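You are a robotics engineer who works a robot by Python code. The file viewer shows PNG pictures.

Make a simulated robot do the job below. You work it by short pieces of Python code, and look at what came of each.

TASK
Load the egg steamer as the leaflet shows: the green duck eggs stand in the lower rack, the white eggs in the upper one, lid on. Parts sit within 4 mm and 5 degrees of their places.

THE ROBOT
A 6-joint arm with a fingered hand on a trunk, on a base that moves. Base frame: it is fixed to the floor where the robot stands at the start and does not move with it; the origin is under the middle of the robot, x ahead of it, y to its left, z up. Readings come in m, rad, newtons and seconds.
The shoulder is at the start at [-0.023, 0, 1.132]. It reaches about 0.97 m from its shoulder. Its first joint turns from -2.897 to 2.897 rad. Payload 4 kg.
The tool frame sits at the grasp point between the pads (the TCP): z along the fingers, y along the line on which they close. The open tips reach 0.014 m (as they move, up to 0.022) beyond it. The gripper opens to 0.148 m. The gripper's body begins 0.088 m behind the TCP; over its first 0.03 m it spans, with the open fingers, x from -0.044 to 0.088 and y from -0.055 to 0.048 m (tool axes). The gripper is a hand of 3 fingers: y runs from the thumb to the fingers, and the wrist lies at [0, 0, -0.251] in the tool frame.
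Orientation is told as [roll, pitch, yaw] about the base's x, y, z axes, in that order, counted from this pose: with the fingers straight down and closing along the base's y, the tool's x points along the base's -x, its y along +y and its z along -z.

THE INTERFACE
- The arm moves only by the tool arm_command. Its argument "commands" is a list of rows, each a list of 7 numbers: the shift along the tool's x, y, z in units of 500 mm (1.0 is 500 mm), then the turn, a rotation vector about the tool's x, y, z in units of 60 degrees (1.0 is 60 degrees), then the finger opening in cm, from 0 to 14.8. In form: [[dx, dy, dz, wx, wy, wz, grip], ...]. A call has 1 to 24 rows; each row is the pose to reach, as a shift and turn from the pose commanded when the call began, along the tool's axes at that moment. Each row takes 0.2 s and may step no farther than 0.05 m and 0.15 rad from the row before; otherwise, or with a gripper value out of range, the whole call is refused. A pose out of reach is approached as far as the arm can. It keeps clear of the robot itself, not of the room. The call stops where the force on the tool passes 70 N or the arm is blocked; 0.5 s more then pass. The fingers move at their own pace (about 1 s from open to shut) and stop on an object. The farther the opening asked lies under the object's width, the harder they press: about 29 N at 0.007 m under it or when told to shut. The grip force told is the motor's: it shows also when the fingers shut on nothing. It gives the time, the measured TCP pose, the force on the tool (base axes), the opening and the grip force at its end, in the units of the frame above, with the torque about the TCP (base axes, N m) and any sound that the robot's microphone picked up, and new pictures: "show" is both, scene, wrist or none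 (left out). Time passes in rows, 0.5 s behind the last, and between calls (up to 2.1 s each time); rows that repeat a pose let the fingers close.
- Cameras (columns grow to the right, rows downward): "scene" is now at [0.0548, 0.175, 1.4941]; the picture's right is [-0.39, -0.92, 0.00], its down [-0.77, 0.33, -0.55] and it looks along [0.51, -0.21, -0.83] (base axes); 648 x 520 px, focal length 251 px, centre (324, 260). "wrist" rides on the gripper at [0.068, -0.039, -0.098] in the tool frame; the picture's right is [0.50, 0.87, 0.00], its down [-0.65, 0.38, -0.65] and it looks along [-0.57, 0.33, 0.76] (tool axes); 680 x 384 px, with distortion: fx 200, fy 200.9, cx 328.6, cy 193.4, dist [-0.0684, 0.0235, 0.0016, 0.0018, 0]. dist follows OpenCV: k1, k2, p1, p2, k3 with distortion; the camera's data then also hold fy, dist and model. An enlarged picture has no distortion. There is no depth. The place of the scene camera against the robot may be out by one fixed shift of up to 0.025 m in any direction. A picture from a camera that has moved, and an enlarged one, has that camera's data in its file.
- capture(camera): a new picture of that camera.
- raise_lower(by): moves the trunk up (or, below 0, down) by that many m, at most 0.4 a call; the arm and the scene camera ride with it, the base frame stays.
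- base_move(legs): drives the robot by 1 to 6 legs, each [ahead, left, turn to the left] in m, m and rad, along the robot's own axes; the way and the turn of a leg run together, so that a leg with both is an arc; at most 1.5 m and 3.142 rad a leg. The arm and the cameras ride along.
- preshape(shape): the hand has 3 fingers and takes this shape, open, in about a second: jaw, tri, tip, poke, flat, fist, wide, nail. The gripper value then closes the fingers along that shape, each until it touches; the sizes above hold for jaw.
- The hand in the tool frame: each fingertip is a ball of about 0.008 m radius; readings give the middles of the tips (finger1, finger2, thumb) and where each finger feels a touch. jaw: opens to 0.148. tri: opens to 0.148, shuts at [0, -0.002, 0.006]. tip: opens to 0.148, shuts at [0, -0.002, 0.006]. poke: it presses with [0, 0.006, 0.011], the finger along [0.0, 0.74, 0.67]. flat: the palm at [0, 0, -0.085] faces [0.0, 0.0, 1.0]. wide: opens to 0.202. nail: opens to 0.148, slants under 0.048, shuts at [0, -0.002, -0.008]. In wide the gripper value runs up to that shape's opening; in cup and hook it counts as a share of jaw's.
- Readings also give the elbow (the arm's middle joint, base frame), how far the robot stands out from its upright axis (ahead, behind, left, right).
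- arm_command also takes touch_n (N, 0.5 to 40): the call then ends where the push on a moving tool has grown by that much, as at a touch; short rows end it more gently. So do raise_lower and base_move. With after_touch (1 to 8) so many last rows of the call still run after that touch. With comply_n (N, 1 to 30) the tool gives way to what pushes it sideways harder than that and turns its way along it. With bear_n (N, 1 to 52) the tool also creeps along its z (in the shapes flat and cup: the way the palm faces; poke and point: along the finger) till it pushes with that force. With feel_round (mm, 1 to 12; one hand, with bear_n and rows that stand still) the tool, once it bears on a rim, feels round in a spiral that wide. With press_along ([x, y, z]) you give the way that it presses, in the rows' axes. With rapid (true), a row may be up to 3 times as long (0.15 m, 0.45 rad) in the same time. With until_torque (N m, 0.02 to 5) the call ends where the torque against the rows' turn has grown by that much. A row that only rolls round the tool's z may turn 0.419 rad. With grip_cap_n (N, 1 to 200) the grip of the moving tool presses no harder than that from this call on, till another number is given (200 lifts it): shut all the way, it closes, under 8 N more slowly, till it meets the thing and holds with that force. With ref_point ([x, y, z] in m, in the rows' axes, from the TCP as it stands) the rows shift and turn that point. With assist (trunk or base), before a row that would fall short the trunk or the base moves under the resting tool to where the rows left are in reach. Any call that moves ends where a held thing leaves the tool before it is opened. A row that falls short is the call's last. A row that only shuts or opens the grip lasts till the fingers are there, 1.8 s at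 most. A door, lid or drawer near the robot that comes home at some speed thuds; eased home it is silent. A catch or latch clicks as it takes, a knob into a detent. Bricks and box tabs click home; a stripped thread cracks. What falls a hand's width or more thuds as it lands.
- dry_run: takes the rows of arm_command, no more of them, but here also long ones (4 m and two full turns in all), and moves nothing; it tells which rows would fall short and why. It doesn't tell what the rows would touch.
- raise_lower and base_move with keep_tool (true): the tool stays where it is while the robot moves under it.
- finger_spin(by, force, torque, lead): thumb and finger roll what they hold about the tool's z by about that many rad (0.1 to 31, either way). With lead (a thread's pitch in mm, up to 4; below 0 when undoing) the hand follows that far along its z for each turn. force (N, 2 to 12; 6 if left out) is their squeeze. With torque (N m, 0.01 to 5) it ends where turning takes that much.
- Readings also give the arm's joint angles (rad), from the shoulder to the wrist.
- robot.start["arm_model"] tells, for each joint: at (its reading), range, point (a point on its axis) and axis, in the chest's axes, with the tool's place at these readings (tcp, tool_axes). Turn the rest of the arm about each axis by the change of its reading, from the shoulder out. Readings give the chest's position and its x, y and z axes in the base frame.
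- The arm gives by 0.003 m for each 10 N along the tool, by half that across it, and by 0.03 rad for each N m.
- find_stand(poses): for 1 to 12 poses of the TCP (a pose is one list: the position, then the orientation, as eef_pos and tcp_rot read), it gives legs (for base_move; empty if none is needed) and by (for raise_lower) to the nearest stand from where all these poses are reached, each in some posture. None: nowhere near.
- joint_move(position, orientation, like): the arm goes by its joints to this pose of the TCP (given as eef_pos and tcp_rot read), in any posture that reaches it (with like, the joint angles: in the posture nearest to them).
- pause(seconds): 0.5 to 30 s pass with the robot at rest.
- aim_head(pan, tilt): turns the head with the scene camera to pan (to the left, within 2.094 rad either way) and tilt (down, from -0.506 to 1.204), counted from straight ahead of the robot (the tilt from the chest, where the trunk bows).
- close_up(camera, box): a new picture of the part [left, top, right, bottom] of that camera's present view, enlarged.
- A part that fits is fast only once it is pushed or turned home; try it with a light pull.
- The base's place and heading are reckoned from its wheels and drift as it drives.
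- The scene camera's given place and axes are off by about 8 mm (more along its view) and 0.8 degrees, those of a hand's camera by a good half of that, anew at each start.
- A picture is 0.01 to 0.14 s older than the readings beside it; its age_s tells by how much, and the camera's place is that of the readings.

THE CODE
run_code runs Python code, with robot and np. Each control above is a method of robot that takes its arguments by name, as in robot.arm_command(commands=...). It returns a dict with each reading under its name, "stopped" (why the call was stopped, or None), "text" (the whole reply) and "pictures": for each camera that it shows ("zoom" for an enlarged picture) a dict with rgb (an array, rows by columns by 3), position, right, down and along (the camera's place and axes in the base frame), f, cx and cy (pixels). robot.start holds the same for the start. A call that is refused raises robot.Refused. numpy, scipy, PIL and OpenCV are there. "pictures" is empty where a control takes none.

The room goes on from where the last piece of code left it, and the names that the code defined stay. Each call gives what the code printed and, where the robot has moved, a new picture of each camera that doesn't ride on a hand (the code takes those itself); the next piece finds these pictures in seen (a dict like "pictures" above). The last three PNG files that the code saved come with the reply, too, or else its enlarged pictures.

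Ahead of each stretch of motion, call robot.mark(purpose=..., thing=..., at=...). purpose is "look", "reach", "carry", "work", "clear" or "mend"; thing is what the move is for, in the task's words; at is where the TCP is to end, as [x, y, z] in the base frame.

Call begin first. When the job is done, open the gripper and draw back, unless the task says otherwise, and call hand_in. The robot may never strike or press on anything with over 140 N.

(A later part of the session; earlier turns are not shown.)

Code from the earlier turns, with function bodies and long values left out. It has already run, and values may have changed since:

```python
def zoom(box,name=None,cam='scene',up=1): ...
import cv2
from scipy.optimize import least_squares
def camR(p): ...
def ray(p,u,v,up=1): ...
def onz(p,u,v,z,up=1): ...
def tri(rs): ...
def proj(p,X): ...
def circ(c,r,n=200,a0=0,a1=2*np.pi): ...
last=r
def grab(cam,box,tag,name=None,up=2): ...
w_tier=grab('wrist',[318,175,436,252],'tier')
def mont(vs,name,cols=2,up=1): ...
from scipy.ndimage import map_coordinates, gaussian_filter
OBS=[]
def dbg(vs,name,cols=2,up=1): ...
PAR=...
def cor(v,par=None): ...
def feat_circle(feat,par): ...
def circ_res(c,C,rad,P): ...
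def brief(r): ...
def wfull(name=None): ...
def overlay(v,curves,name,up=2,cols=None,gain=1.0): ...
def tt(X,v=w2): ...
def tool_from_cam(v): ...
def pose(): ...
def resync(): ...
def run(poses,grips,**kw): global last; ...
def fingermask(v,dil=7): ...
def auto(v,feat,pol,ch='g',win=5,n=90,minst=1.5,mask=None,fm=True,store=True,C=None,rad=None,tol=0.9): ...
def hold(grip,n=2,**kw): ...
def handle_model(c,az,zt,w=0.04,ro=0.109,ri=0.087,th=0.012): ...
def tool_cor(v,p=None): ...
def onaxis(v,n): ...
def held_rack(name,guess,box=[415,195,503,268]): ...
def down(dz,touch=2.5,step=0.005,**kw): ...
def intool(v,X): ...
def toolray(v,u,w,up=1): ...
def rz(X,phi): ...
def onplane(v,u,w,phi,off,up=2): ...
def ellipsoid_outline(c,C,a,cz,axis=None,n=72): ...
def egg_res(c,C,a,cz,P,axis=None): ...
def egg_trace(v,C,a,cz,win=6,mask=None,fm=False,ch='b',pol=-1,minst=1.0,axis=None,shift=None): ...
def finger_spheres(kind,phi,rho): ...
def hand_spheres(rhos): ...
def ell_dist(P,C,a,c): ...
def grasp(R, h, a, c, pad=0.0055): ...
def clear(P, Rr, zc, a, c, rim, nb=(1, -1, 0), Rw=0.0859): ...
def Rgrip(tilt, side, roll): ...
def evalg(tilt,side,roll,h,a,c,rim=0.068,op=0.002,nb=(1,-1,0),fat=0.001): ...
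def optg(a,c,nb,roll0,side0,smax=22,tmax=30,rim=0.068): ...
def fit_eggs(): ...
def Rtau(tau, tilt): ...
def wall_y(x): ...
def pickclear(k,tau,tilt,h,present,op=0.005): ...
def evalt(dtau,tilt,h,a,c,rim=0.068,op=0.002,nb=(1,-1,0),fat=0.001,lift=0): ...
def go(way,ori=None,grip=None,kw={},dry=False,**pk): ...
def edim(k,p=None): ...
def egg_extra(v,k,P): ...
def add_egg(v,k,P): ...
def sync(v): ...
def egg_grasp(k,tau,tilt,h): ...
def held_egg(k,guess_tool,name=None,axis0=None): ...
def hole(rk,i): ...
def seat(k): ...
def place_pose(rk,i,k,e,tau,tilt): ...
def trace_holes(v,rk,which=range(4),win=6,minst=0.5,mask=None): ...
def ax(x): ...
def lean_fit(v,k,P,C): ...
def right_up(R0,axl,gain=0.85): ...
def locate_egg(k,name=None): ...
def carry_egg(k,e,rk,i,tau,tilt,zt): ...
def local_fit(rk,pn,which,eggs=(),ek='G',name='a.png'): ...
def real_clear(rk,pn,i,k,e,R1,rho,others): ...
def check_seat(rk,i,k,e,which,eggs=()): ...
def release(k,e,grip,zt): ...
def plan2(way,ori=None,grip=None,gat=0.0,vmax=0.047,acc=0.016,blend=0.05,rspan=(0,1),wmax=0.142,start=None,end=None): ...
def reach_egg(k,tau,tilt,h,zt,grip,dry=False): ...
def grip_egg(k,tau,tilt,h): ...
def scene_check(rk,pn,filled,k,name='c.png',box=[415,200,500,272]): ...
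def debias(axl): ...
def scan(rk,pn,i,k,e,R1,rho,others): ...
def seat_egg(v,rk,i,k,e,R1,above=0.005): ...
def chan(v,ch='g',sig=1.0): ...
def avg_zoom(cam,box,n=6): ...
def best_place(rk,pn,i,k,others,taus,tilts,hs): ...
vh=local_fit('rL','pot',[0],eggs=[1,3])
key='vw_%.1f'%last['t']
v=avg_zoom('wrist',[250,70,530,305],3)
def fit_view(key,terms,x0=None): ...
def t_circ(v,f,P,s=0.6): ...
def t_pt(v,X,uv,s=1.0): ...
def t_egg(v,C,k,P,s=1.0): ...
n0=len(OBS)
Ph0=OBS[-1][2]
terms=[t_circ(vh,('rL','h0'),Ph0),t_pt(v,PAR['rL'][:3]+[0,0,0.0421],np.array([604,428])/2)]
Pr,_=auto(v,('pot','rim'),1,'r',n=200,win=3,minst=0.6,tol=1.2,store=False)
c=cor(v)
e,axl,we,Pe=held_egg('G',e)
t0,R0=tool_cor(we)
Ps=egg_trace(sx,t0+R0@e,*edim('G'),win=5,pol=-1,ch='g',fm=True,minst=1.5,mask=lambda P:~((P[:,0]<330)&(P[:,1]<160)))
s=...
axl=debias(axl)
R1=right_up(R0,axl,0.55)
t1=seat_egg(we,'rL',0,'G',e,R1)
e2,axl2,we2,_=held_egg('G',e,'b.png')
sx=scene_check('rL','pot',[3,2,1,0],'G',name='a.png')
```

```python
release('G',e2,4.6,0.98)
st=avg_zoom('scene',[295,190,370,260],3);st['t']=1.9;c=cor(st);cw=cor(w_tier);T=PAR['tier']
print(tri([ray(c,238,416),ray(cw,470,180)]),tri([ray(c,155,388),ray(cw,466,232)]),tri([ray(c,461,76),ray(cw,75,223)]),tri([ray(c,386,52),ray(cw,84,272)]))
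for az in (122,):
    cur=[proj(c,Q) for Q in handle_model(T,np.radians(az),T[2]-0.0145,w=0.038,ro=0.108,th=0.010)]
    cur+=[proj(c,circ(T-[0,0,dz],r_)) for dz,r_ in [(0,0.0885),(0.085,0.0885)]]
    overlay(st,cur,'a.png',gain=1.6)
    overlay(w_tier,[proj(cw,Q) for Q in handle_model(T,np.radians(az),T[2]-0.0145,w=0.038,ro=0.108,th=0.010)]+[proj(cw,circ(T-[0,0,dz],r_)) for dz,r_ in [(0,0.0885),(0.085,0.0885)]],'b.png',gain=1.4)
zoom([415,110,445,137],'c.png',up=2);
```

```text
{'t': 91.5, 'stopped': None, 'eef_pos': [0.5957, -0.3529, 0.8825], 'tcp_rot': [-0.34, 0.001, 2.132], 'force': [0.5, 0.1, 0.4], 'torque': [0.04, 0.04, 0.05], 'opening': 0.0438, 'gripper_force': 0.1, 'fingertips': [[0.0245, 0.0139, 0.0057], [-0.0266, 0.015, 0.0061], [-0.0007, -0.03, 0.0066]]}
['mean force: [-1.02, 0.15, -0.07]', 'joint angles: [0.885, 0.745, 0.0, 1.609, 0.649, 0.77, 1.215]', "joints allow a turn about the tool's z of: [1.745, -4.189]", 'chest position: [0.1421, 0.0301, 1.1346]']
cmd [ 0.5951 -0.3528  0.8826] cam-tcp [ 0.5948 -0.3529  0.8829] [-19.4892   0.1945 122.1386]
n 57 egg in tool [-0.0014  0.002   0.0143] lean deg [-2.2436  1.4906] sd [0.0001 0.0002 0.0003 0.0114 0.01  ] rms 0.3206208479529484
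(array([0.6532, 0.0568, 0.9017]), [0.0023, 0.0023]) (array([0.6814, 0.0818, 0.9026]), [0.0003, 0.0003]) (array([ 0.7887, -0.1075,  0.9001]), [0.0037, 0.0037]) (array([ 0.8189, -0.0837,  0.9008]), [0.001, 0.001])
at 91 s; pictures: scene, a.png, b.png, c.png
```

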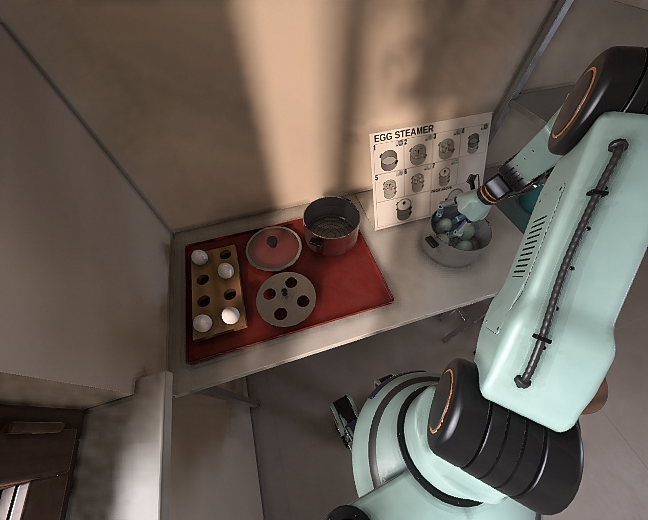

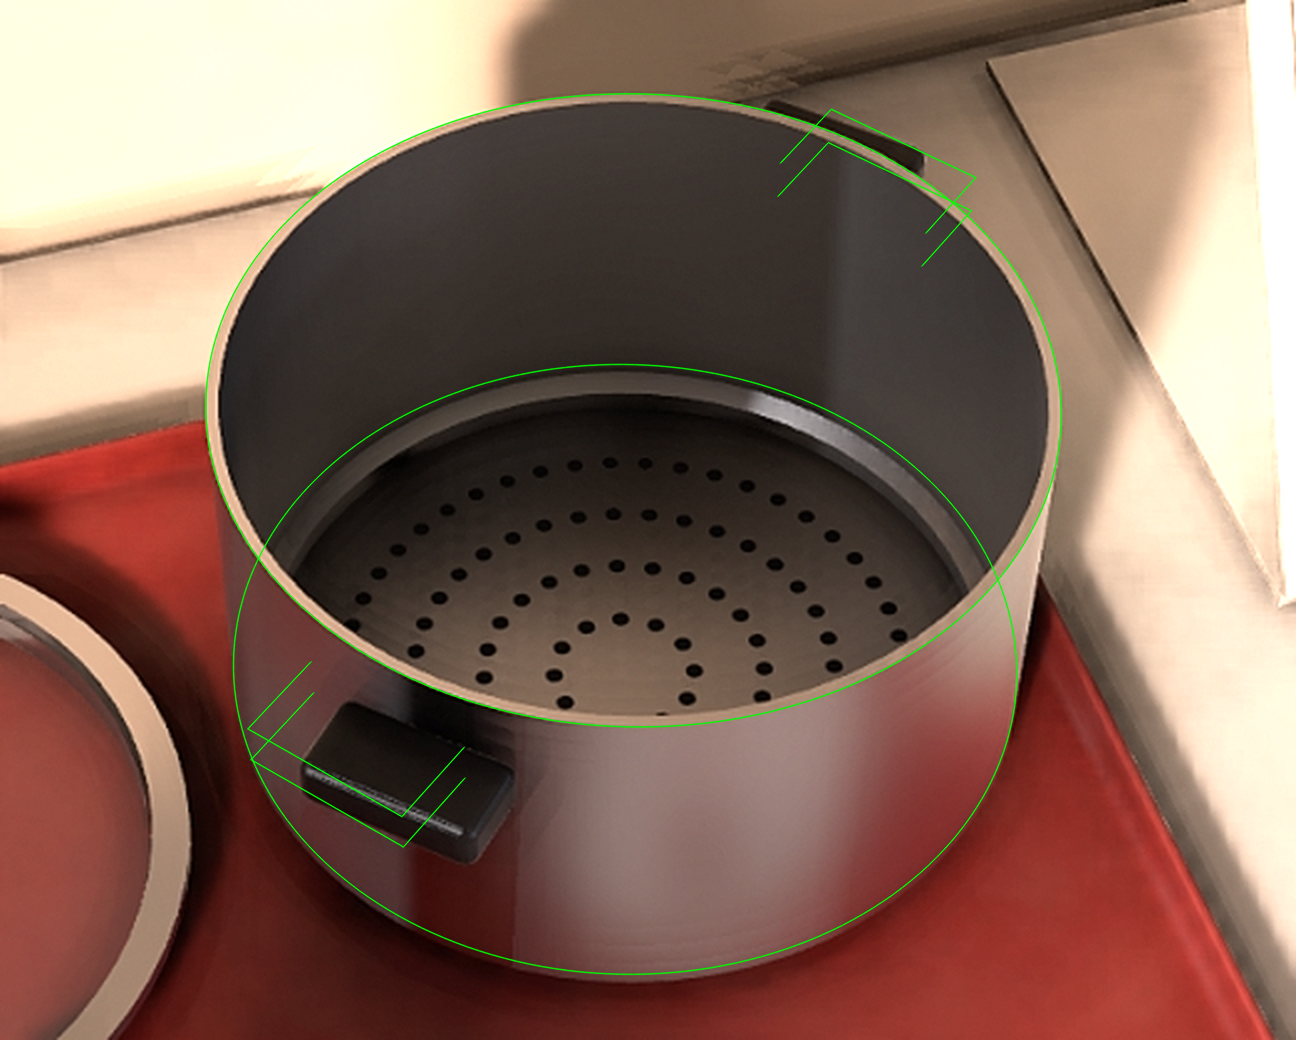

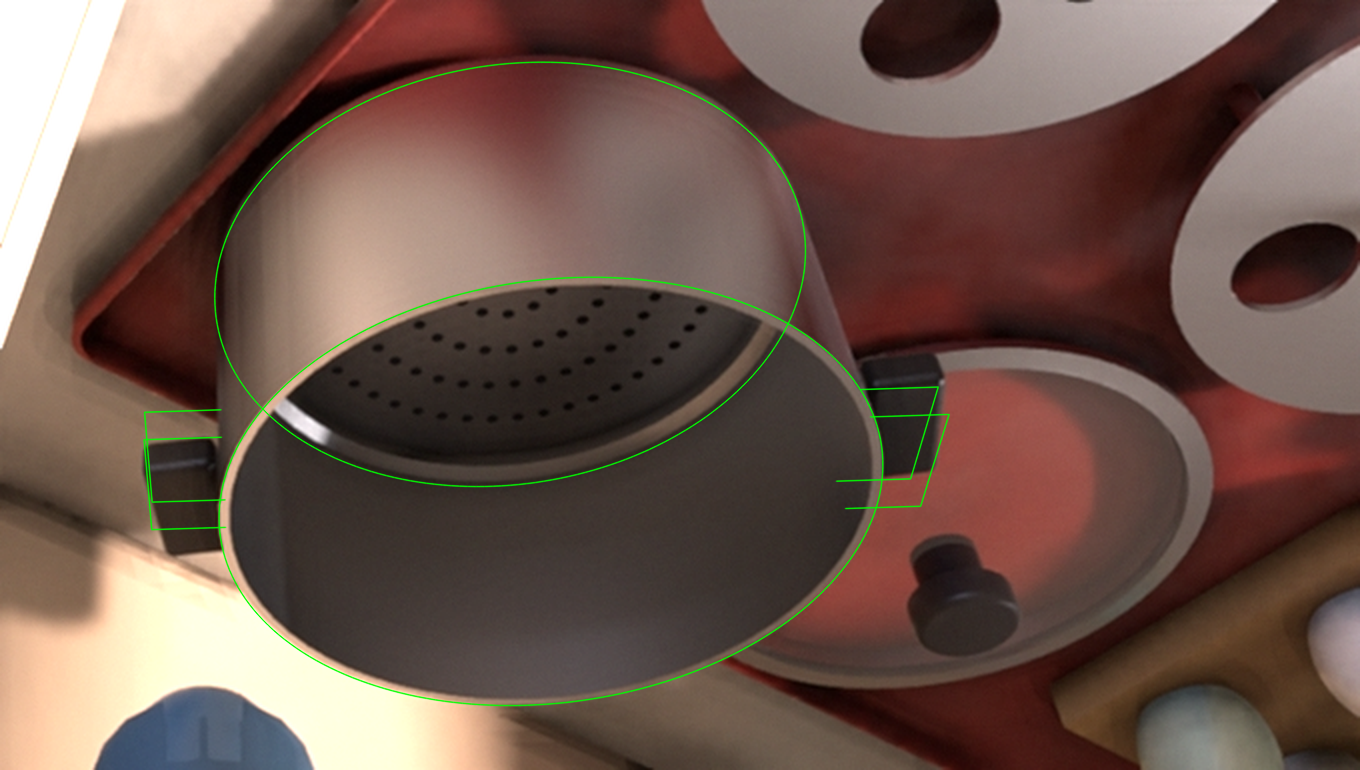

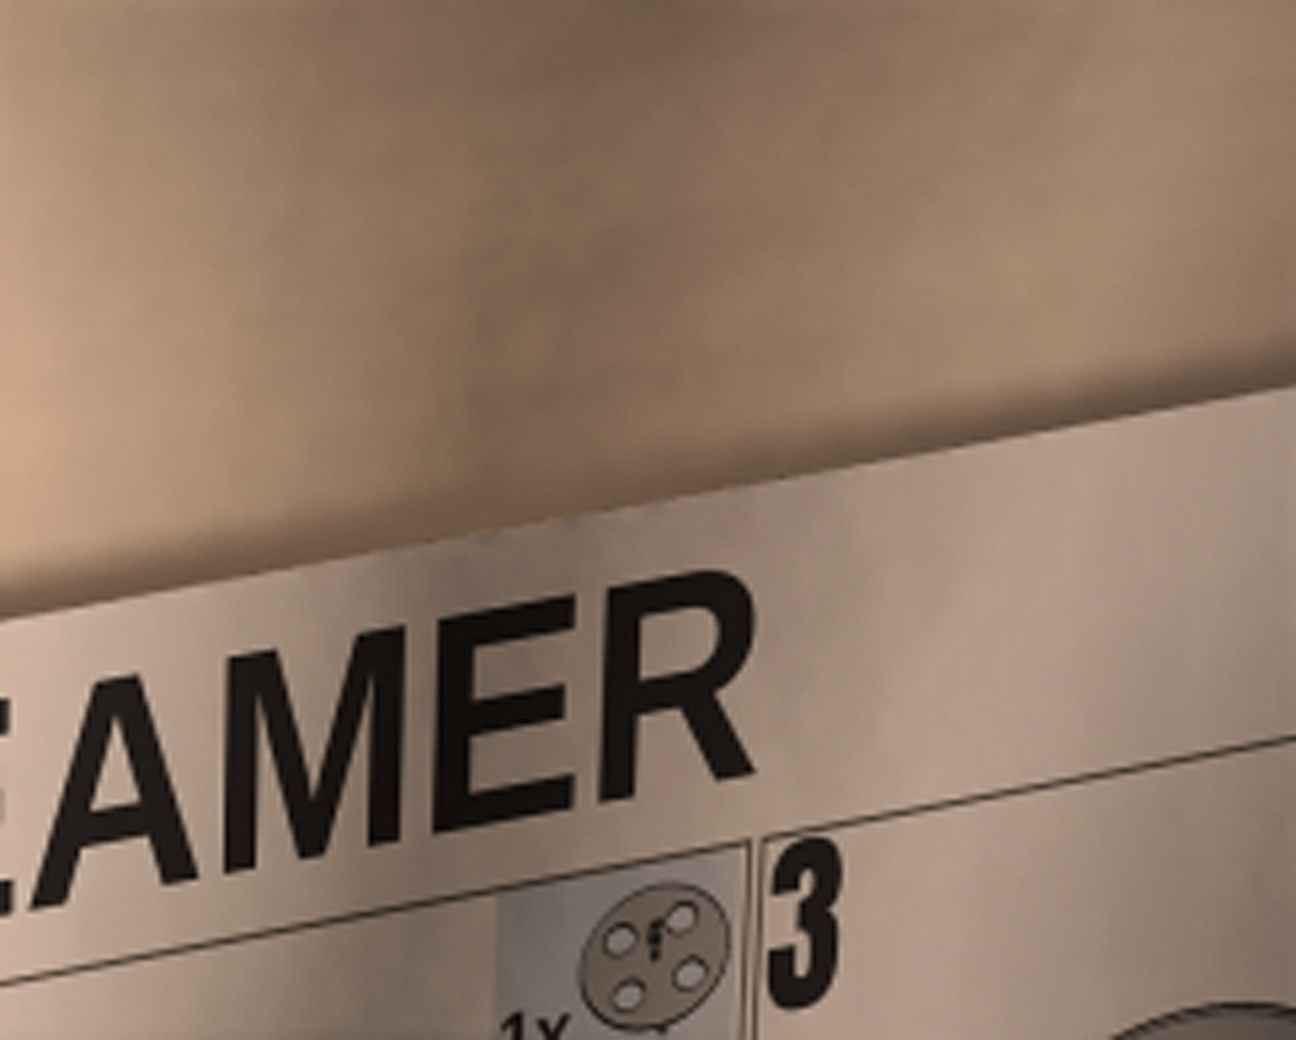

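```python
p,_=pose();T=PAR['tier'].copy()
robot.mark(purpose='reach',thing='upper tier',at=[float(T[0]),float(T[1]),float(T[2]-0.02)])
r=go([[p[0],p[1],0.995],[0.645,-0.13,0.995],[T[0],T[1],0.985],[T[0],T[1],0.955]],(-272,0),12.6,gat=0.22,rspan=(0.15,0.92),blend=[0.05,0.08,0.03],vmax=0.04,start=[0.005,0.010,0.018,0.028],end=[0.008,0.016,0.028])
wfull('a.png')
sx=scene_check('rL','pot',[3,2,1,0],'G',name='b.png')
```

```text
{'t': 95.2, 'stopped': None, 'eef_pos': [0.7376, -0.0126, 0.9534], 'tcp_rot': [0.004, 0.001, 3.102], 'force': [-0.2, -0.1, -0.5], 'torque': [0.03, 0.0, -0.03], 'opening': 0.125, 'gripper_force': 0.0, 'fingertips': [[0.0622, 0.0355, 0.0061], [-0.0625, 0.0339, 0.0061], [-0.0004, -0.0709, 0.0068]]}
['joint angles: [0.077, 0.583, 0.0, 1.534, 0.007, 0.897, 1.529]', "joints allow a turn about the tool's z of: [1.396, -4.538]", 'chest position: [0.1421, 0.0302, 1.1346]']
cmd [ 0.7363 -0.0122  0.955 ] cam-tcp [ 0.737  -0.0114  0.953 ] [  0.2155   0.0505 177.7464]
at 95 s; pictures: scene, a.png, b.png
```

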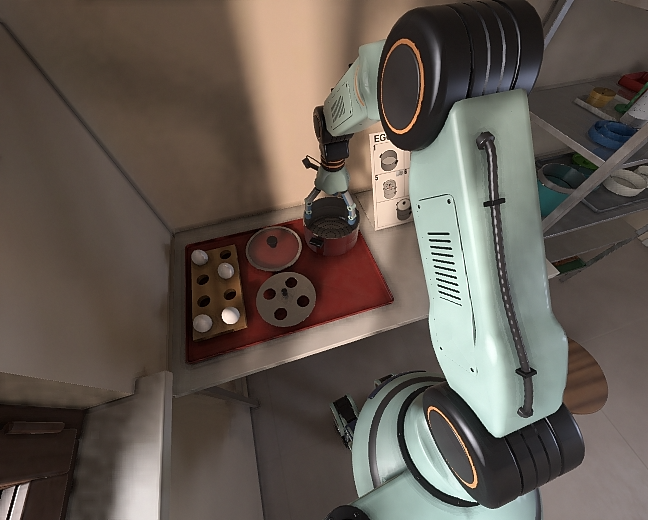

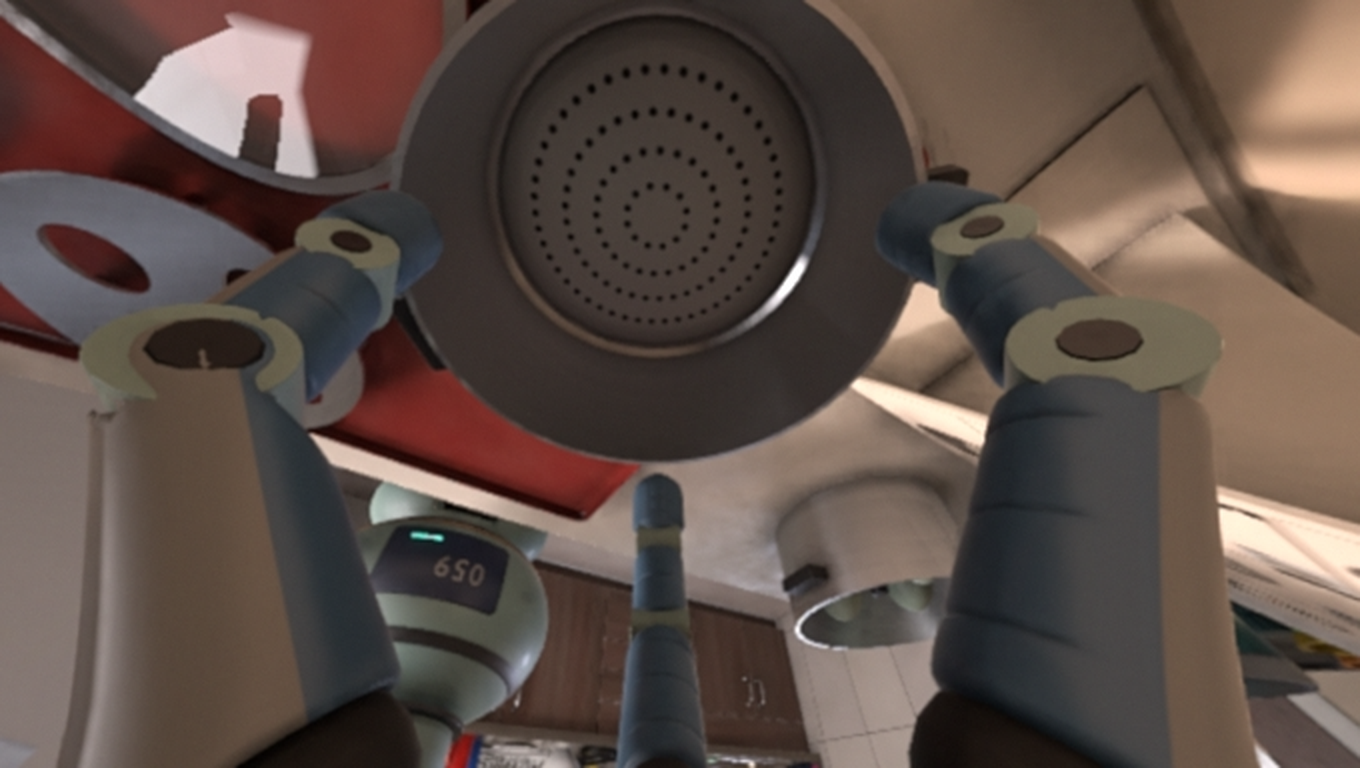

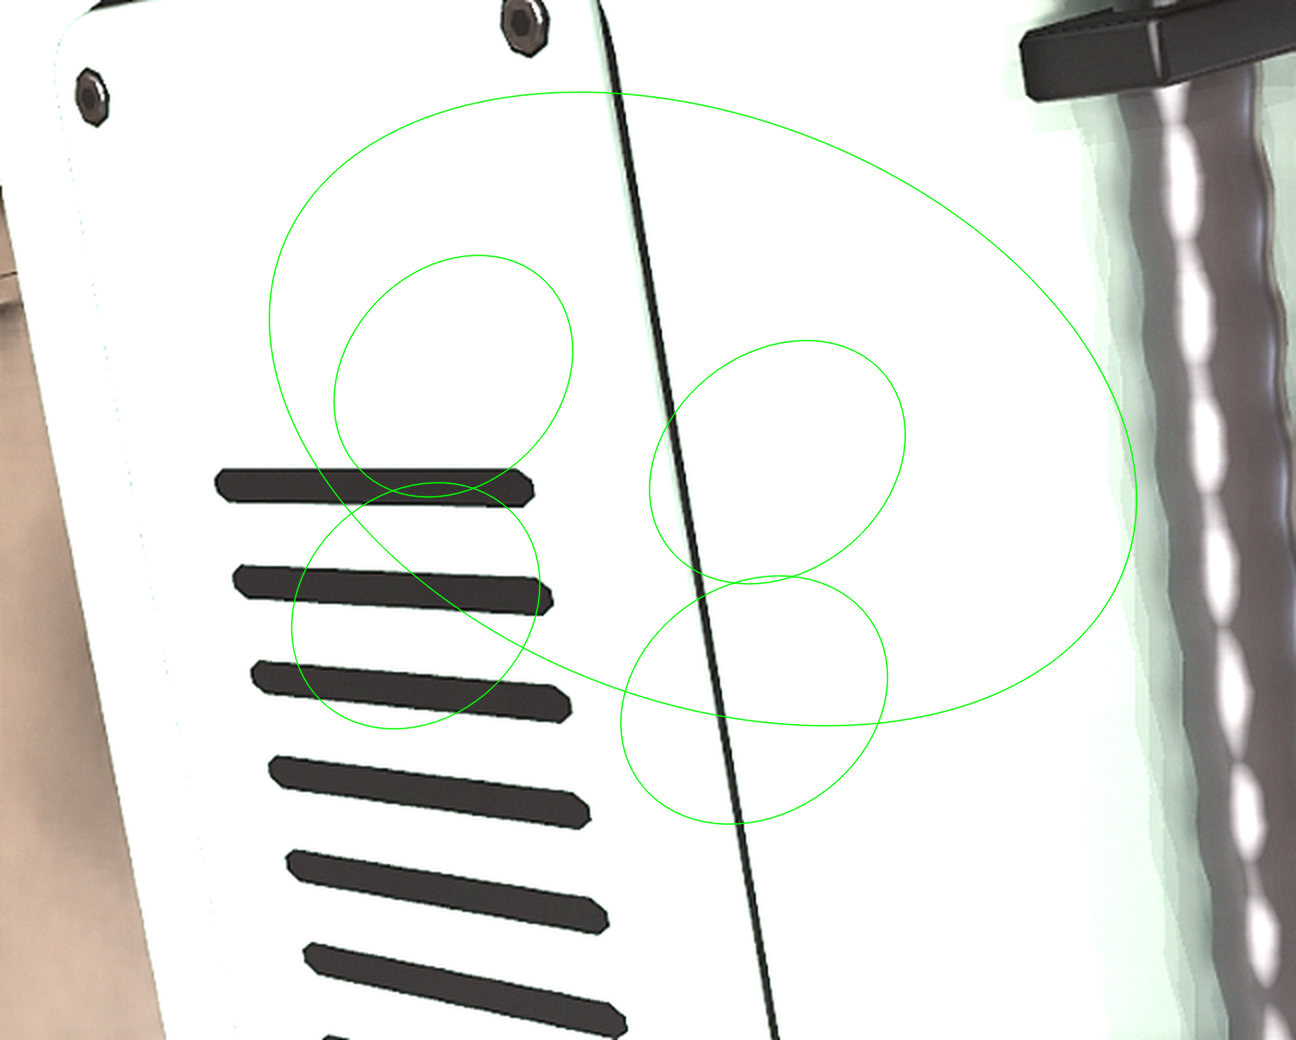

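```python
vt=grab('wrist',[180,0,480,240],'tier');key='vw_%.1f'%last['t'];PAR[key]=np.zeros(6)
Pt,_=auto(vt,('tier','rim'),1,'r',n=200,win=5,minst=0.6,tol=1.2,store=False)
vp=avg_zoom('wrist',[385,275,480,330],3)
Pp,_=auto(vp,('pot','rim'),1,'r',n=200,win=12,minst=0.6,tol=1.5,store=False)
fit_view(key,[t_circ(vt,('tier','rim'),Pt),t_circ(vp,('pot','rim'),Pp,2.0)])
c=cor(vp)
overlay(vp,[proj(c,circ(*feat_circle(('pot','rim'),PAR)))]+[ellipsoid_outline(c,hole('rL',i)+[0,0,seat('G')],*edim('G')) for i in range(4)],'a.png',gain=1.4)
c=cor(vt)
overlay(vt,[proj(c,circ(T,0.0859)),proj(c,circ(T-[0,0,0.085],0.0859)),proj(c,circ(T-[0,0,0.085],0.080))]+[proj(c,Q) for Q in handle_model(T,np.radians(129.6),T[2]-0.0145,w=0.038,ro=0.108,th=0.010)],'b.png',gain=1.4)
sync(vt)
```

```text
('tier', 'rim') 124 shift mm [ 1.   0.3 -0.2]
('pot', 'rim') 102 shift mm [ 5.1  3.3 -0.8]
vw_95.2 [-0.0006 -0.      0.0002 -0.0027  0.0007 -0.0039] cost 3.8
true-cmd mm [-0.1  0.8 -1.6] rot deg [-0.37 -0.   -0.48]
at 95 s; pictures: a.png, b.png
```

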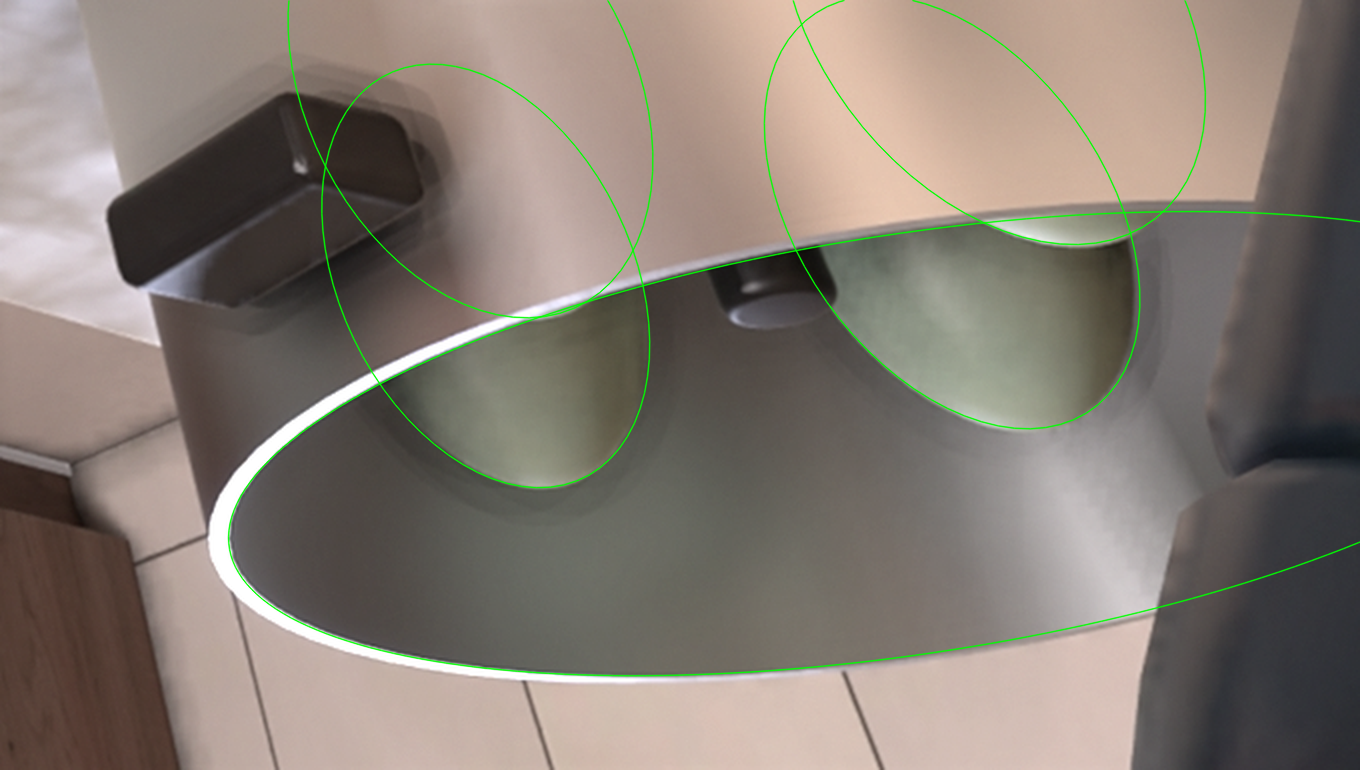

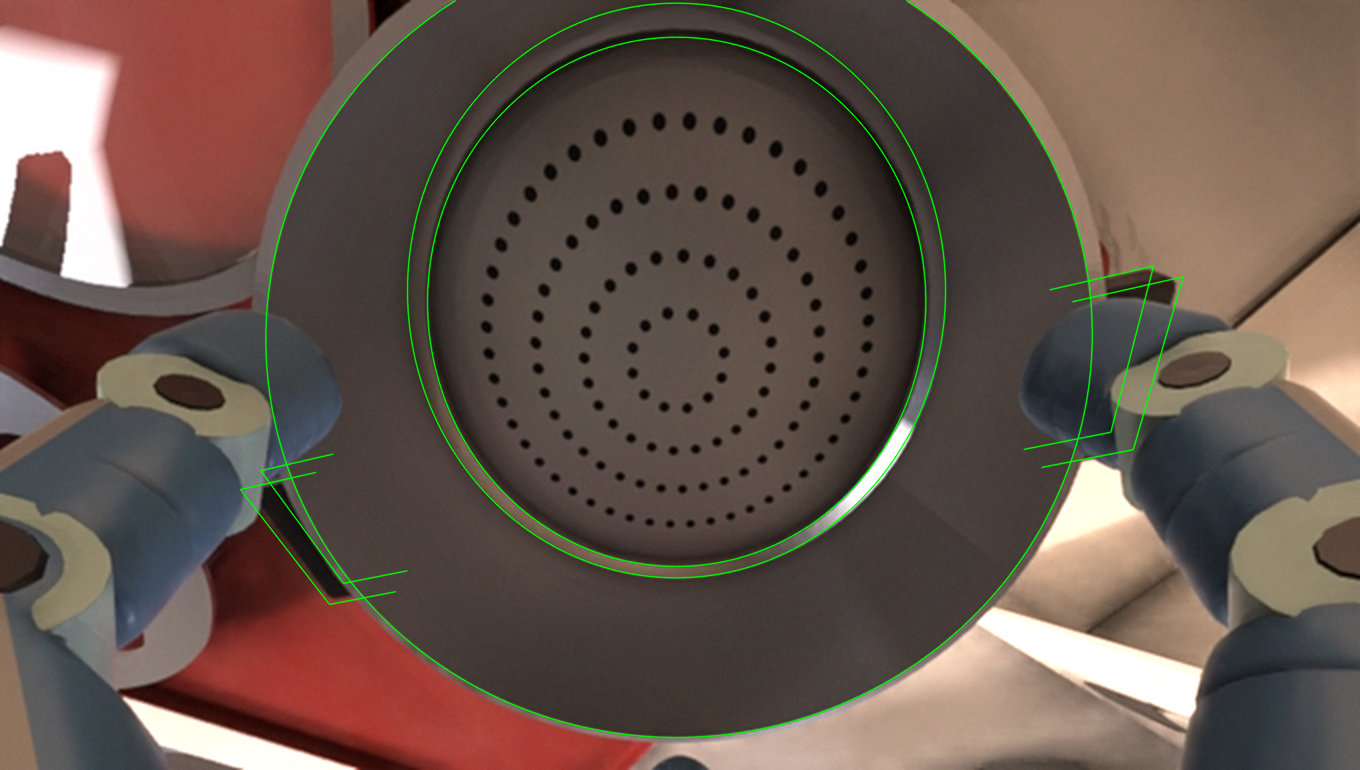

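```python
go([[T[0],T[1],0.93],[T[0],T[1],0.899]],acc=0.008,blend=0.015)
def dots(v):
    g=gaussian_filter(v['rgb'].astype(float).mean(2),0.8);bg=cv2.medianBlur(g.astype(np.float32).astype(np.uint8),21).astype(float)
    m=((bg-g)/np.maximum(bg,10)>0.35).astype(np.uint8);n,lab,stt,cen=cv2.connectedComponentsWithStats(m)
    return np.array([cen[i]+0.5 for i in range(1,n) if 6<stt[i,4]<200 and max(stt[i,2],stt[i,3])<18])
vd0=grab('wrist',[200,0,460,220],'tier')
hold(14.8,2,grip_cap_n=30)
vd1=grab('wrist',[200,0,460,220],'tier');wfull('a.png')
sx=grab('scene',[295,165,370,260],'tier','b.png')
print(last['text'])
```

```text
{'t': 96.7, 'stopped': None, 'eef_pos': [0.7361, -0.0134, 0.8994], 'tcp_rot': [0.004, 0.003, 3.102], 'force': [0.4, 0.3, 0.1], 'torque': [0.0, 0.0, -0.02], 'opening': 0.125, 'gripper_force': 0.0, 'fingertips': [[0.0622, 0.0355, 0.0061], [-0.0625, 0.0339, 0.0061], [-0.0004, -0.0709, 0.0068]]}
['joint angles: [0.077, 0.667, 0.0, 1.557, 0.009, 0.789, 1.527]', "joints allow a turn about the tool's z of: [1.396, -4.538]", 'chest position: [0.1421, 0.0302, 1.1346]']
cmd [ 0.7363 -0.0122  0.899 ] cam-tcp [ 0.7359 -0.0122  0.8992] [  0.1344   0.1961 177.8697]
{'t': 98.0, 'stopped': None, 'eef_pos': [0.7361, -0.0137, 0.8997], 'tcp_rot': [0.003, 0.003, 3.102], 'force': [0.0, -0.3, 1.5], 'torque': [-0.02, -0.06, 0.04], 'opening': 0.146, 'gripper_force': 0.2, 'fingertips': [[0.0681, 0.0393, 0.0083], [-0.0681, 0.0394, 0.0069], [0.0005, -0.0797, 0.0069]]}
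['mean force: [0.14, -0.44, 1.15]', 'touch: [[0.0762, 0.0397, 0.0064], [-0.0716, 0.046, 0.0056], [-0.0045, -0.086, 0.0055]]', 'joint angles: [0.079, 0.667, 0.0, 1.559, 0.01, 0.787, 1.527]', "joints allow a turn about the tool's z of: [1.396, -4.538]", 'chest position: [0.142, 0.0301, 1.1346]']
cmd [ 0.7363 -0.0122  0.899 ] cam-tcp [ 0.736  -0.0123  0.8994] [  0.1125   0.3137 177.8557]
t: 98.0
eef_pos: [0.7361, -0.0137, 0.8997]
tcp_rot: [0.003, 0.003, 3.102]
force: [0.0, -0.3, 1.5]
mean force: [0.14, -0.44, 1.15]
torque: [-0.02, -0.06, 0.04]
opening: 0.146
gripper_force: 0.2
shape: jaw
fingertips: [[0.0681, 0.0393, 0.0083], [-0.0681, 0.0394, 0.0069], [0.0005, -0.0797, 0.0069]]
touch: [[0.0762, 0.0397, 0.0064], [-0.0716, 0.046, 0.0056], [-0.0045, -0.086, 0.0055]]
joint angles: [0.079, 0.667, 0.0, 1.559, 0.01, 0.787, 1.527]
elbow: [0.4653, 0.0113, 1.3699]
joints allow a turn about the tool's z of: [1.396, -4.538]
trunk travel left (down, up): [-0.281, 0.036]
robot x, y, heading: [0.1947, 0.0265, 0.002]
stands out: [0.638, 0.274, 0.352, 0.26]
chest position: [0.142, 0.0301, 1.1346]
chest axes: [[0.992, 0.0008, -0.1259], [-0.0008, 1.0, 0.0001], [0.1259, 0.0, 0.992]]
head pan, tilt: [-0.4, 0.988]
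at 98 s; pictures: scene, a.png, b.png
```

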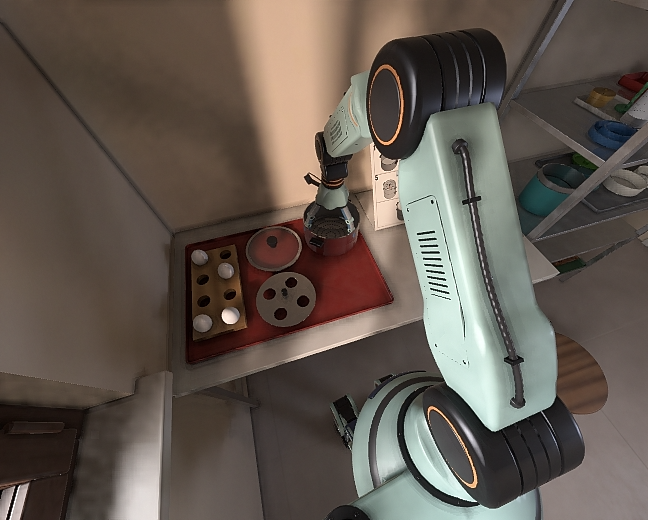

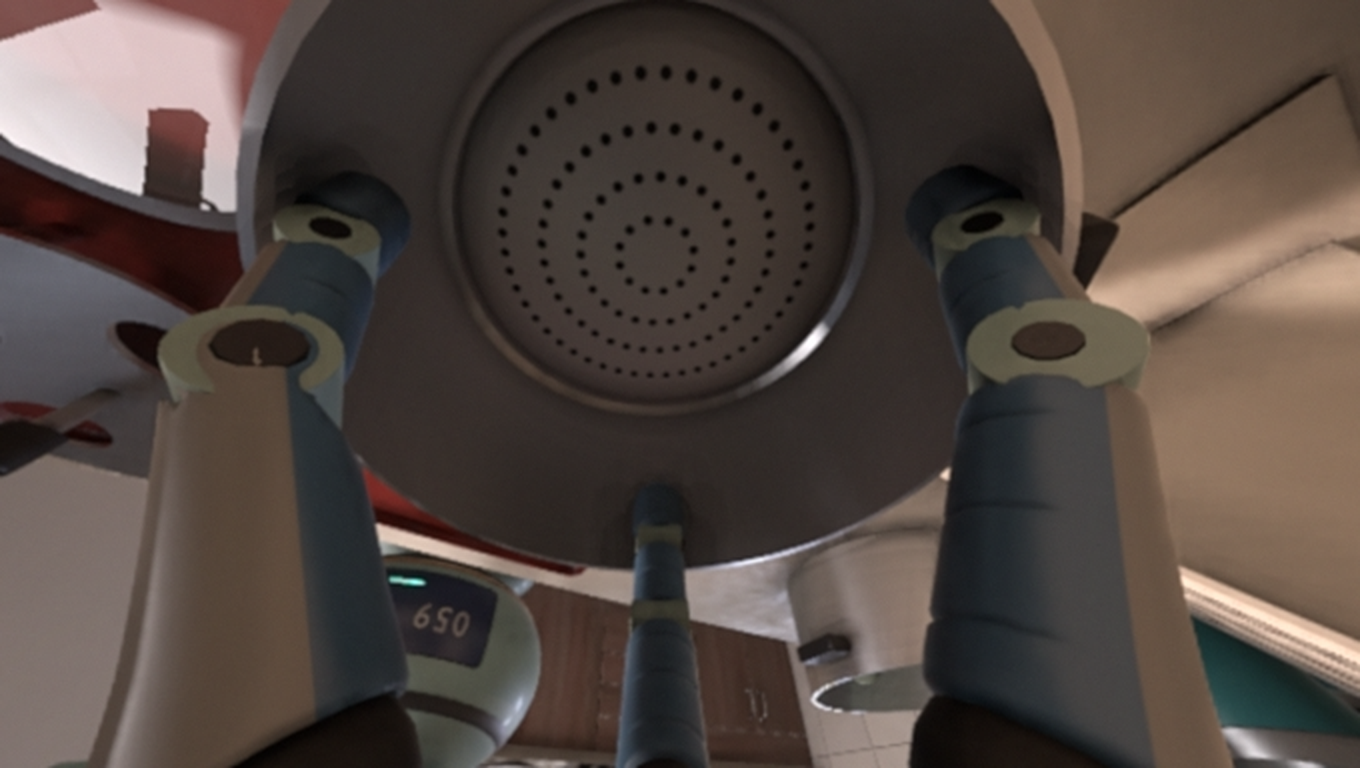

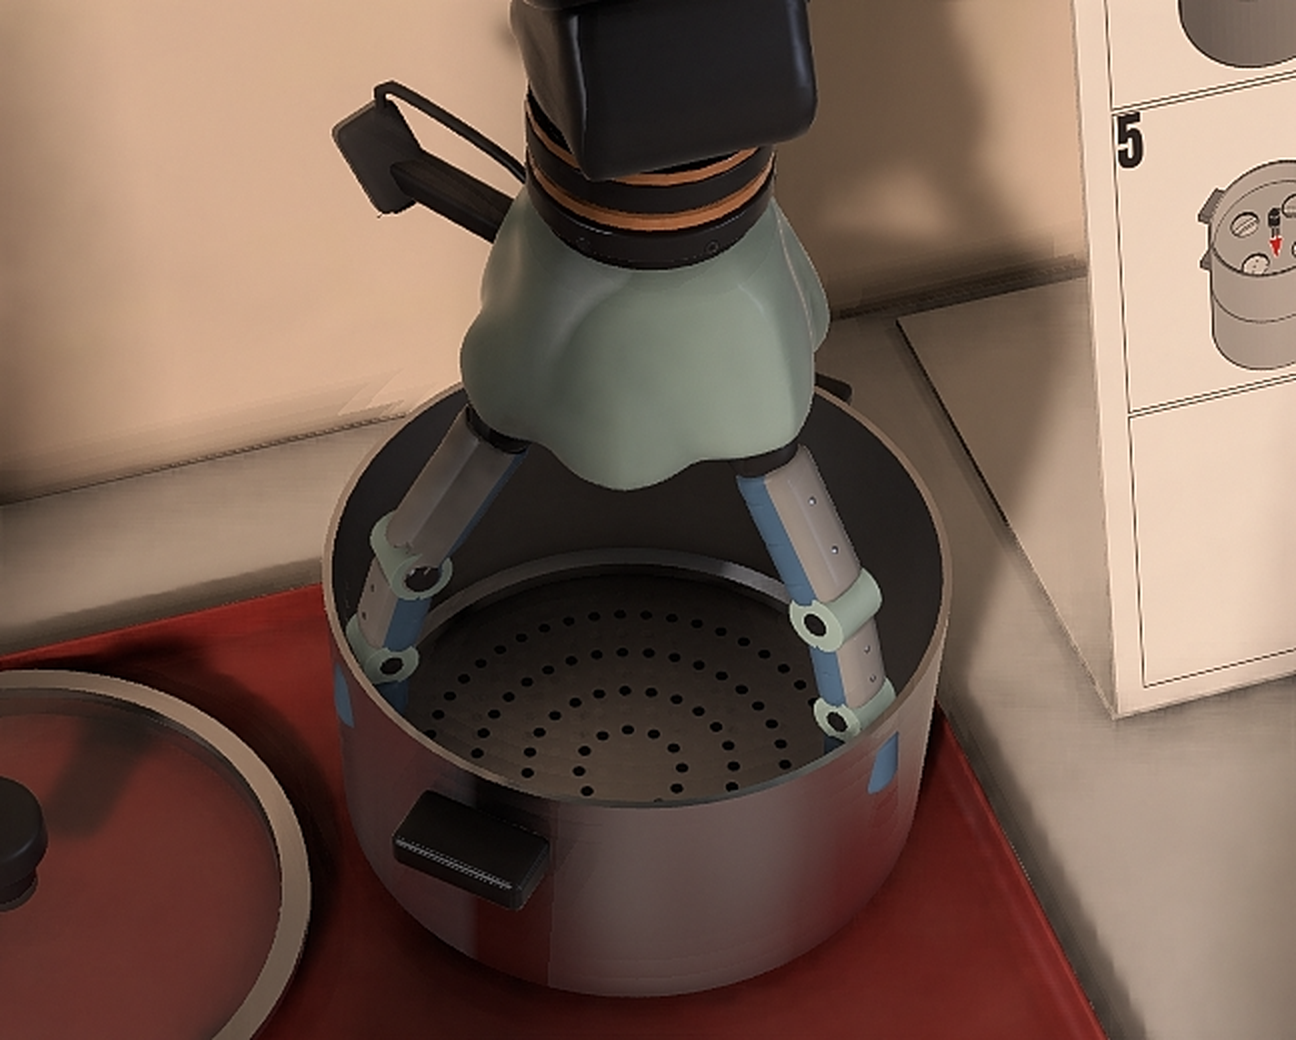

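```python
robot.mark(purpose='carry',thing='upper tier',at=[float(PAR['pot'][0]),float(PAR['pot'][1]),0.985])
p,R=pose()
run([(p+[0,0,z_],R) for z_ in (0.002,0.005,0.008,0.008,0.008)],[14.8]*5)
vd2=grab('wrist',[200,0,460,220],'tier')
def dotshift(a,b):
    A,B=dots(a),dots(b);D=np.linalg.norm(A[:,None]-B[None],axis=2);j=D.argmin(1);ok=D.min(1)<6
    zf=T[2]-0.093;ca=cor(a);XA=np.array([onz(ca,*u,zf+ (a['tcp'][2]-0.8997)) for u in A[ok]]);XA=(XA-ca['position'])@camR(ca)
    f=lambda x:((lambda Y:np.c_[Y[:,0]/Y[:,2]*b['f']+b['cx'],Y[:,1]/Y[:,2]*b['f']+b['cy']])(XA+camR(ca).T@x[:3]+np.cross(camR(ca).T@np.r_[0,0,x[3]],XA-XA.mean(0)))-B[j[ok]]).ravel()
    s=least_squares(f,np.zeros(4),x_scale=0.001,loss='soft_l1');print(ok.sum(),'dots; tier moved in the hand by mm',np.round(s.x[:3]*1000,2),'deg',round(np.degrees(s.x[3]),2),'rms',round(float(np.sqrt(np.mean(s.fun**2))),2));return s.x
dotshift(vd0,vd1);dotshift(vd1,vd2)
mont([vd1,vd2],'a.png')
```

```text
{'t': 99.5, 'stopped': None, 'eef_pos': [0.7369, -0.0124, 0.9066], 'tcp_rot': [0.002, 0.0, 3.111], 'force': [-0.4, -0.3, -3.7], 'torque': [0.0, -0.02, -0.04], 'opening': 0.1436, 'gripper_force': 0.1, 'fingertips': [[0.0676, 0.0402, 0.0065], [-0.0681, 0.0403, 0.007], [-0.0007, -0.0768, 0.0071]]}
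['mean force: [-0.24, -0.02, -3.25]', 'touch: [[0.0768, 0.0409, 0.0046], [-0.0717, 0.0479, 0.0059], [-0.0052, -0.085, 0.0051]]', 'joint angles: [0.077, 0.656, 0.0, 1.557, 0.009, 0.801, 1.52]', "joints allow a turn about the tool's z of: [1.396, -4.538]", 'chest position: [0.1423, 0.0301, 1.1346]']
cmd [ 0.7363 -0.0122  0.907 ] cam-tcp [ 0.737  -0.0113  0.9058] [  0.1448   0.0775 178.185 ]
125 dots; tier moved in the hand by mm [-0.17  0.01 -0.23] deg 0.06 rms 0.43
123 dots; tier moved in the hand by mm [-0.07 -1.59  0.31] deg -0.07 rms 0.55
at 99 s; pictures: scene, a.png
```

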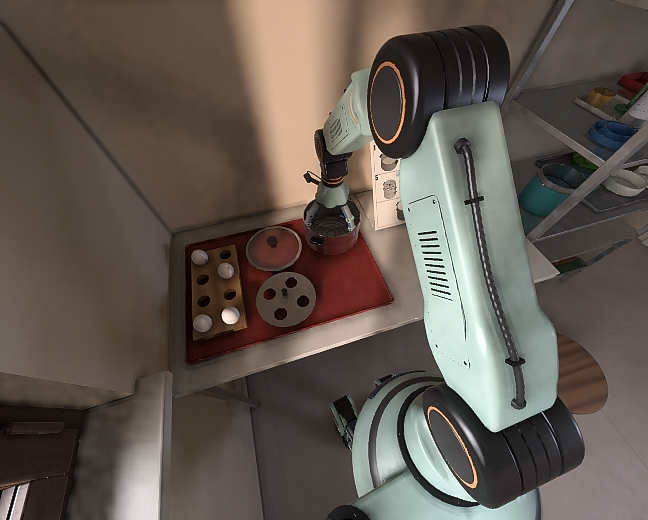

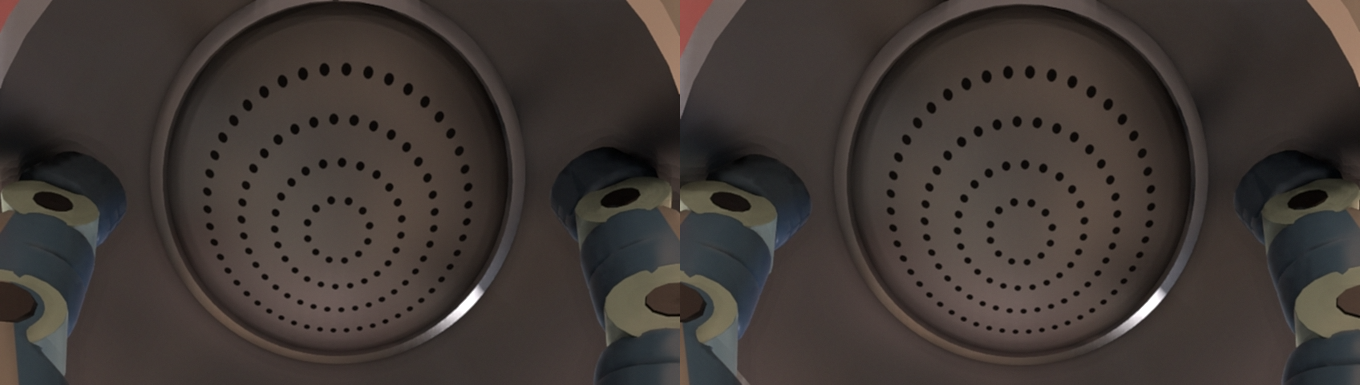

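```python
p,R=pose()
run([(p+[0,0,z_],R) for z_ in (0.028,0.028,0.028,0.028)],[14.8]*4)
vd3=grab('wrist',[200,0,460,220],'tier')
def dotshift(a,b):
    A,B=dots(a),dots(b);D=np.linalg.norm(A[:,None]-B[None],axis=2);j=D.argmin(1);ok=D.min(1)<6
    ca=cor(a);zf=tool_cor(a)[0][2]-0.073;XA=np.array([onz(ca,*u,zf) for u in A[ok]]);XA=(XA-ca['position'])@camR(ca);Rc=camR(ca).T
    f=lambda x:((lambda Y:np.c_[Y[:,0]/Y[:,2]*b['f']+b['cx'],Y[:,1]/Y[:,2]*b['f']+b['cy']])(XA+Rc@x[:3]+np.cross(Rc@x[3:],XA-XA.mean(0)))-B[j[ok]]).ravel()
    s=least_squares(f,np.zeros(6),x_scale=[0.001]*3+[0.01]*3,loss='soft_l1');print(ok.sum(),'dots; tier floor moved in the hand by mm',np.round(s.x[:3]*1000,2),'deg',np.round(np.degrees(s.x[3:]),2),'rms',round(float(np.sqrt(np.mean(s.fun**2))),2));return s.x
dotshift(vd1,vd2);dotshift(vd2,vd3);dotshift(vd1,vd3)
sx=grab('scene',[295,165,370,260],'tier','b.png')
```

```text
{'t': 100.8, 'stopped': None, 'eef_pos': [0.7372, -0.013, 0.9346], 'tcp_rot': [0.002, 0.0, 3.111], 'force': [0.7, -0.5, -2.9], 'torque': [0.01, -0.01, 0.01], 'opening': 0.1452, 'gripper_force': 0.1, 'fingertips': [[0.0684, 0.0398, 0.0075], [-0.0683, 0.0411, 0.0066], [-0.0001, -0.0762, 0.007]]}
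['mean force: [-0.02, -0.39, -2.94]', 'touch: [[0.0755, 0.0412, 0.0055], [-0.0732, 0.048, 0.005], [-0.0051, -0.0846, 0.0059]]', 'joint angles: [0.077, 0.611, 0.0, 1.548, 0.009, 0.855, 1.52]', "joints allow a turn about the tool's z of: [1.396, -4.538]", 'chest position: [0.1424, 0.0301, 1.1346]']
cmd [ 0.7363 -0.0122  0.935 ] cam-tcp [ 0.7366 -0.0111  0.9332] [  0.138    0.1788 178.2252]
123 dots; tier floor moved in the hand by mm [-0.08 -1.59  0.27] deg [-0.09  0.08 -0.06] rms 0.56
122 dots; tier floor moved in the hand by mm [-1.04 -1.47 -0.36] deg [-0.23  0.35 -0.33] rms 0.56
53 dots; tier floor moved in the hand by mm [-0.94 -2.69  0.71] deg [-0.36  0.16 -0.37] rms 1.06
at 101 s; pictures: scene, b.png
```

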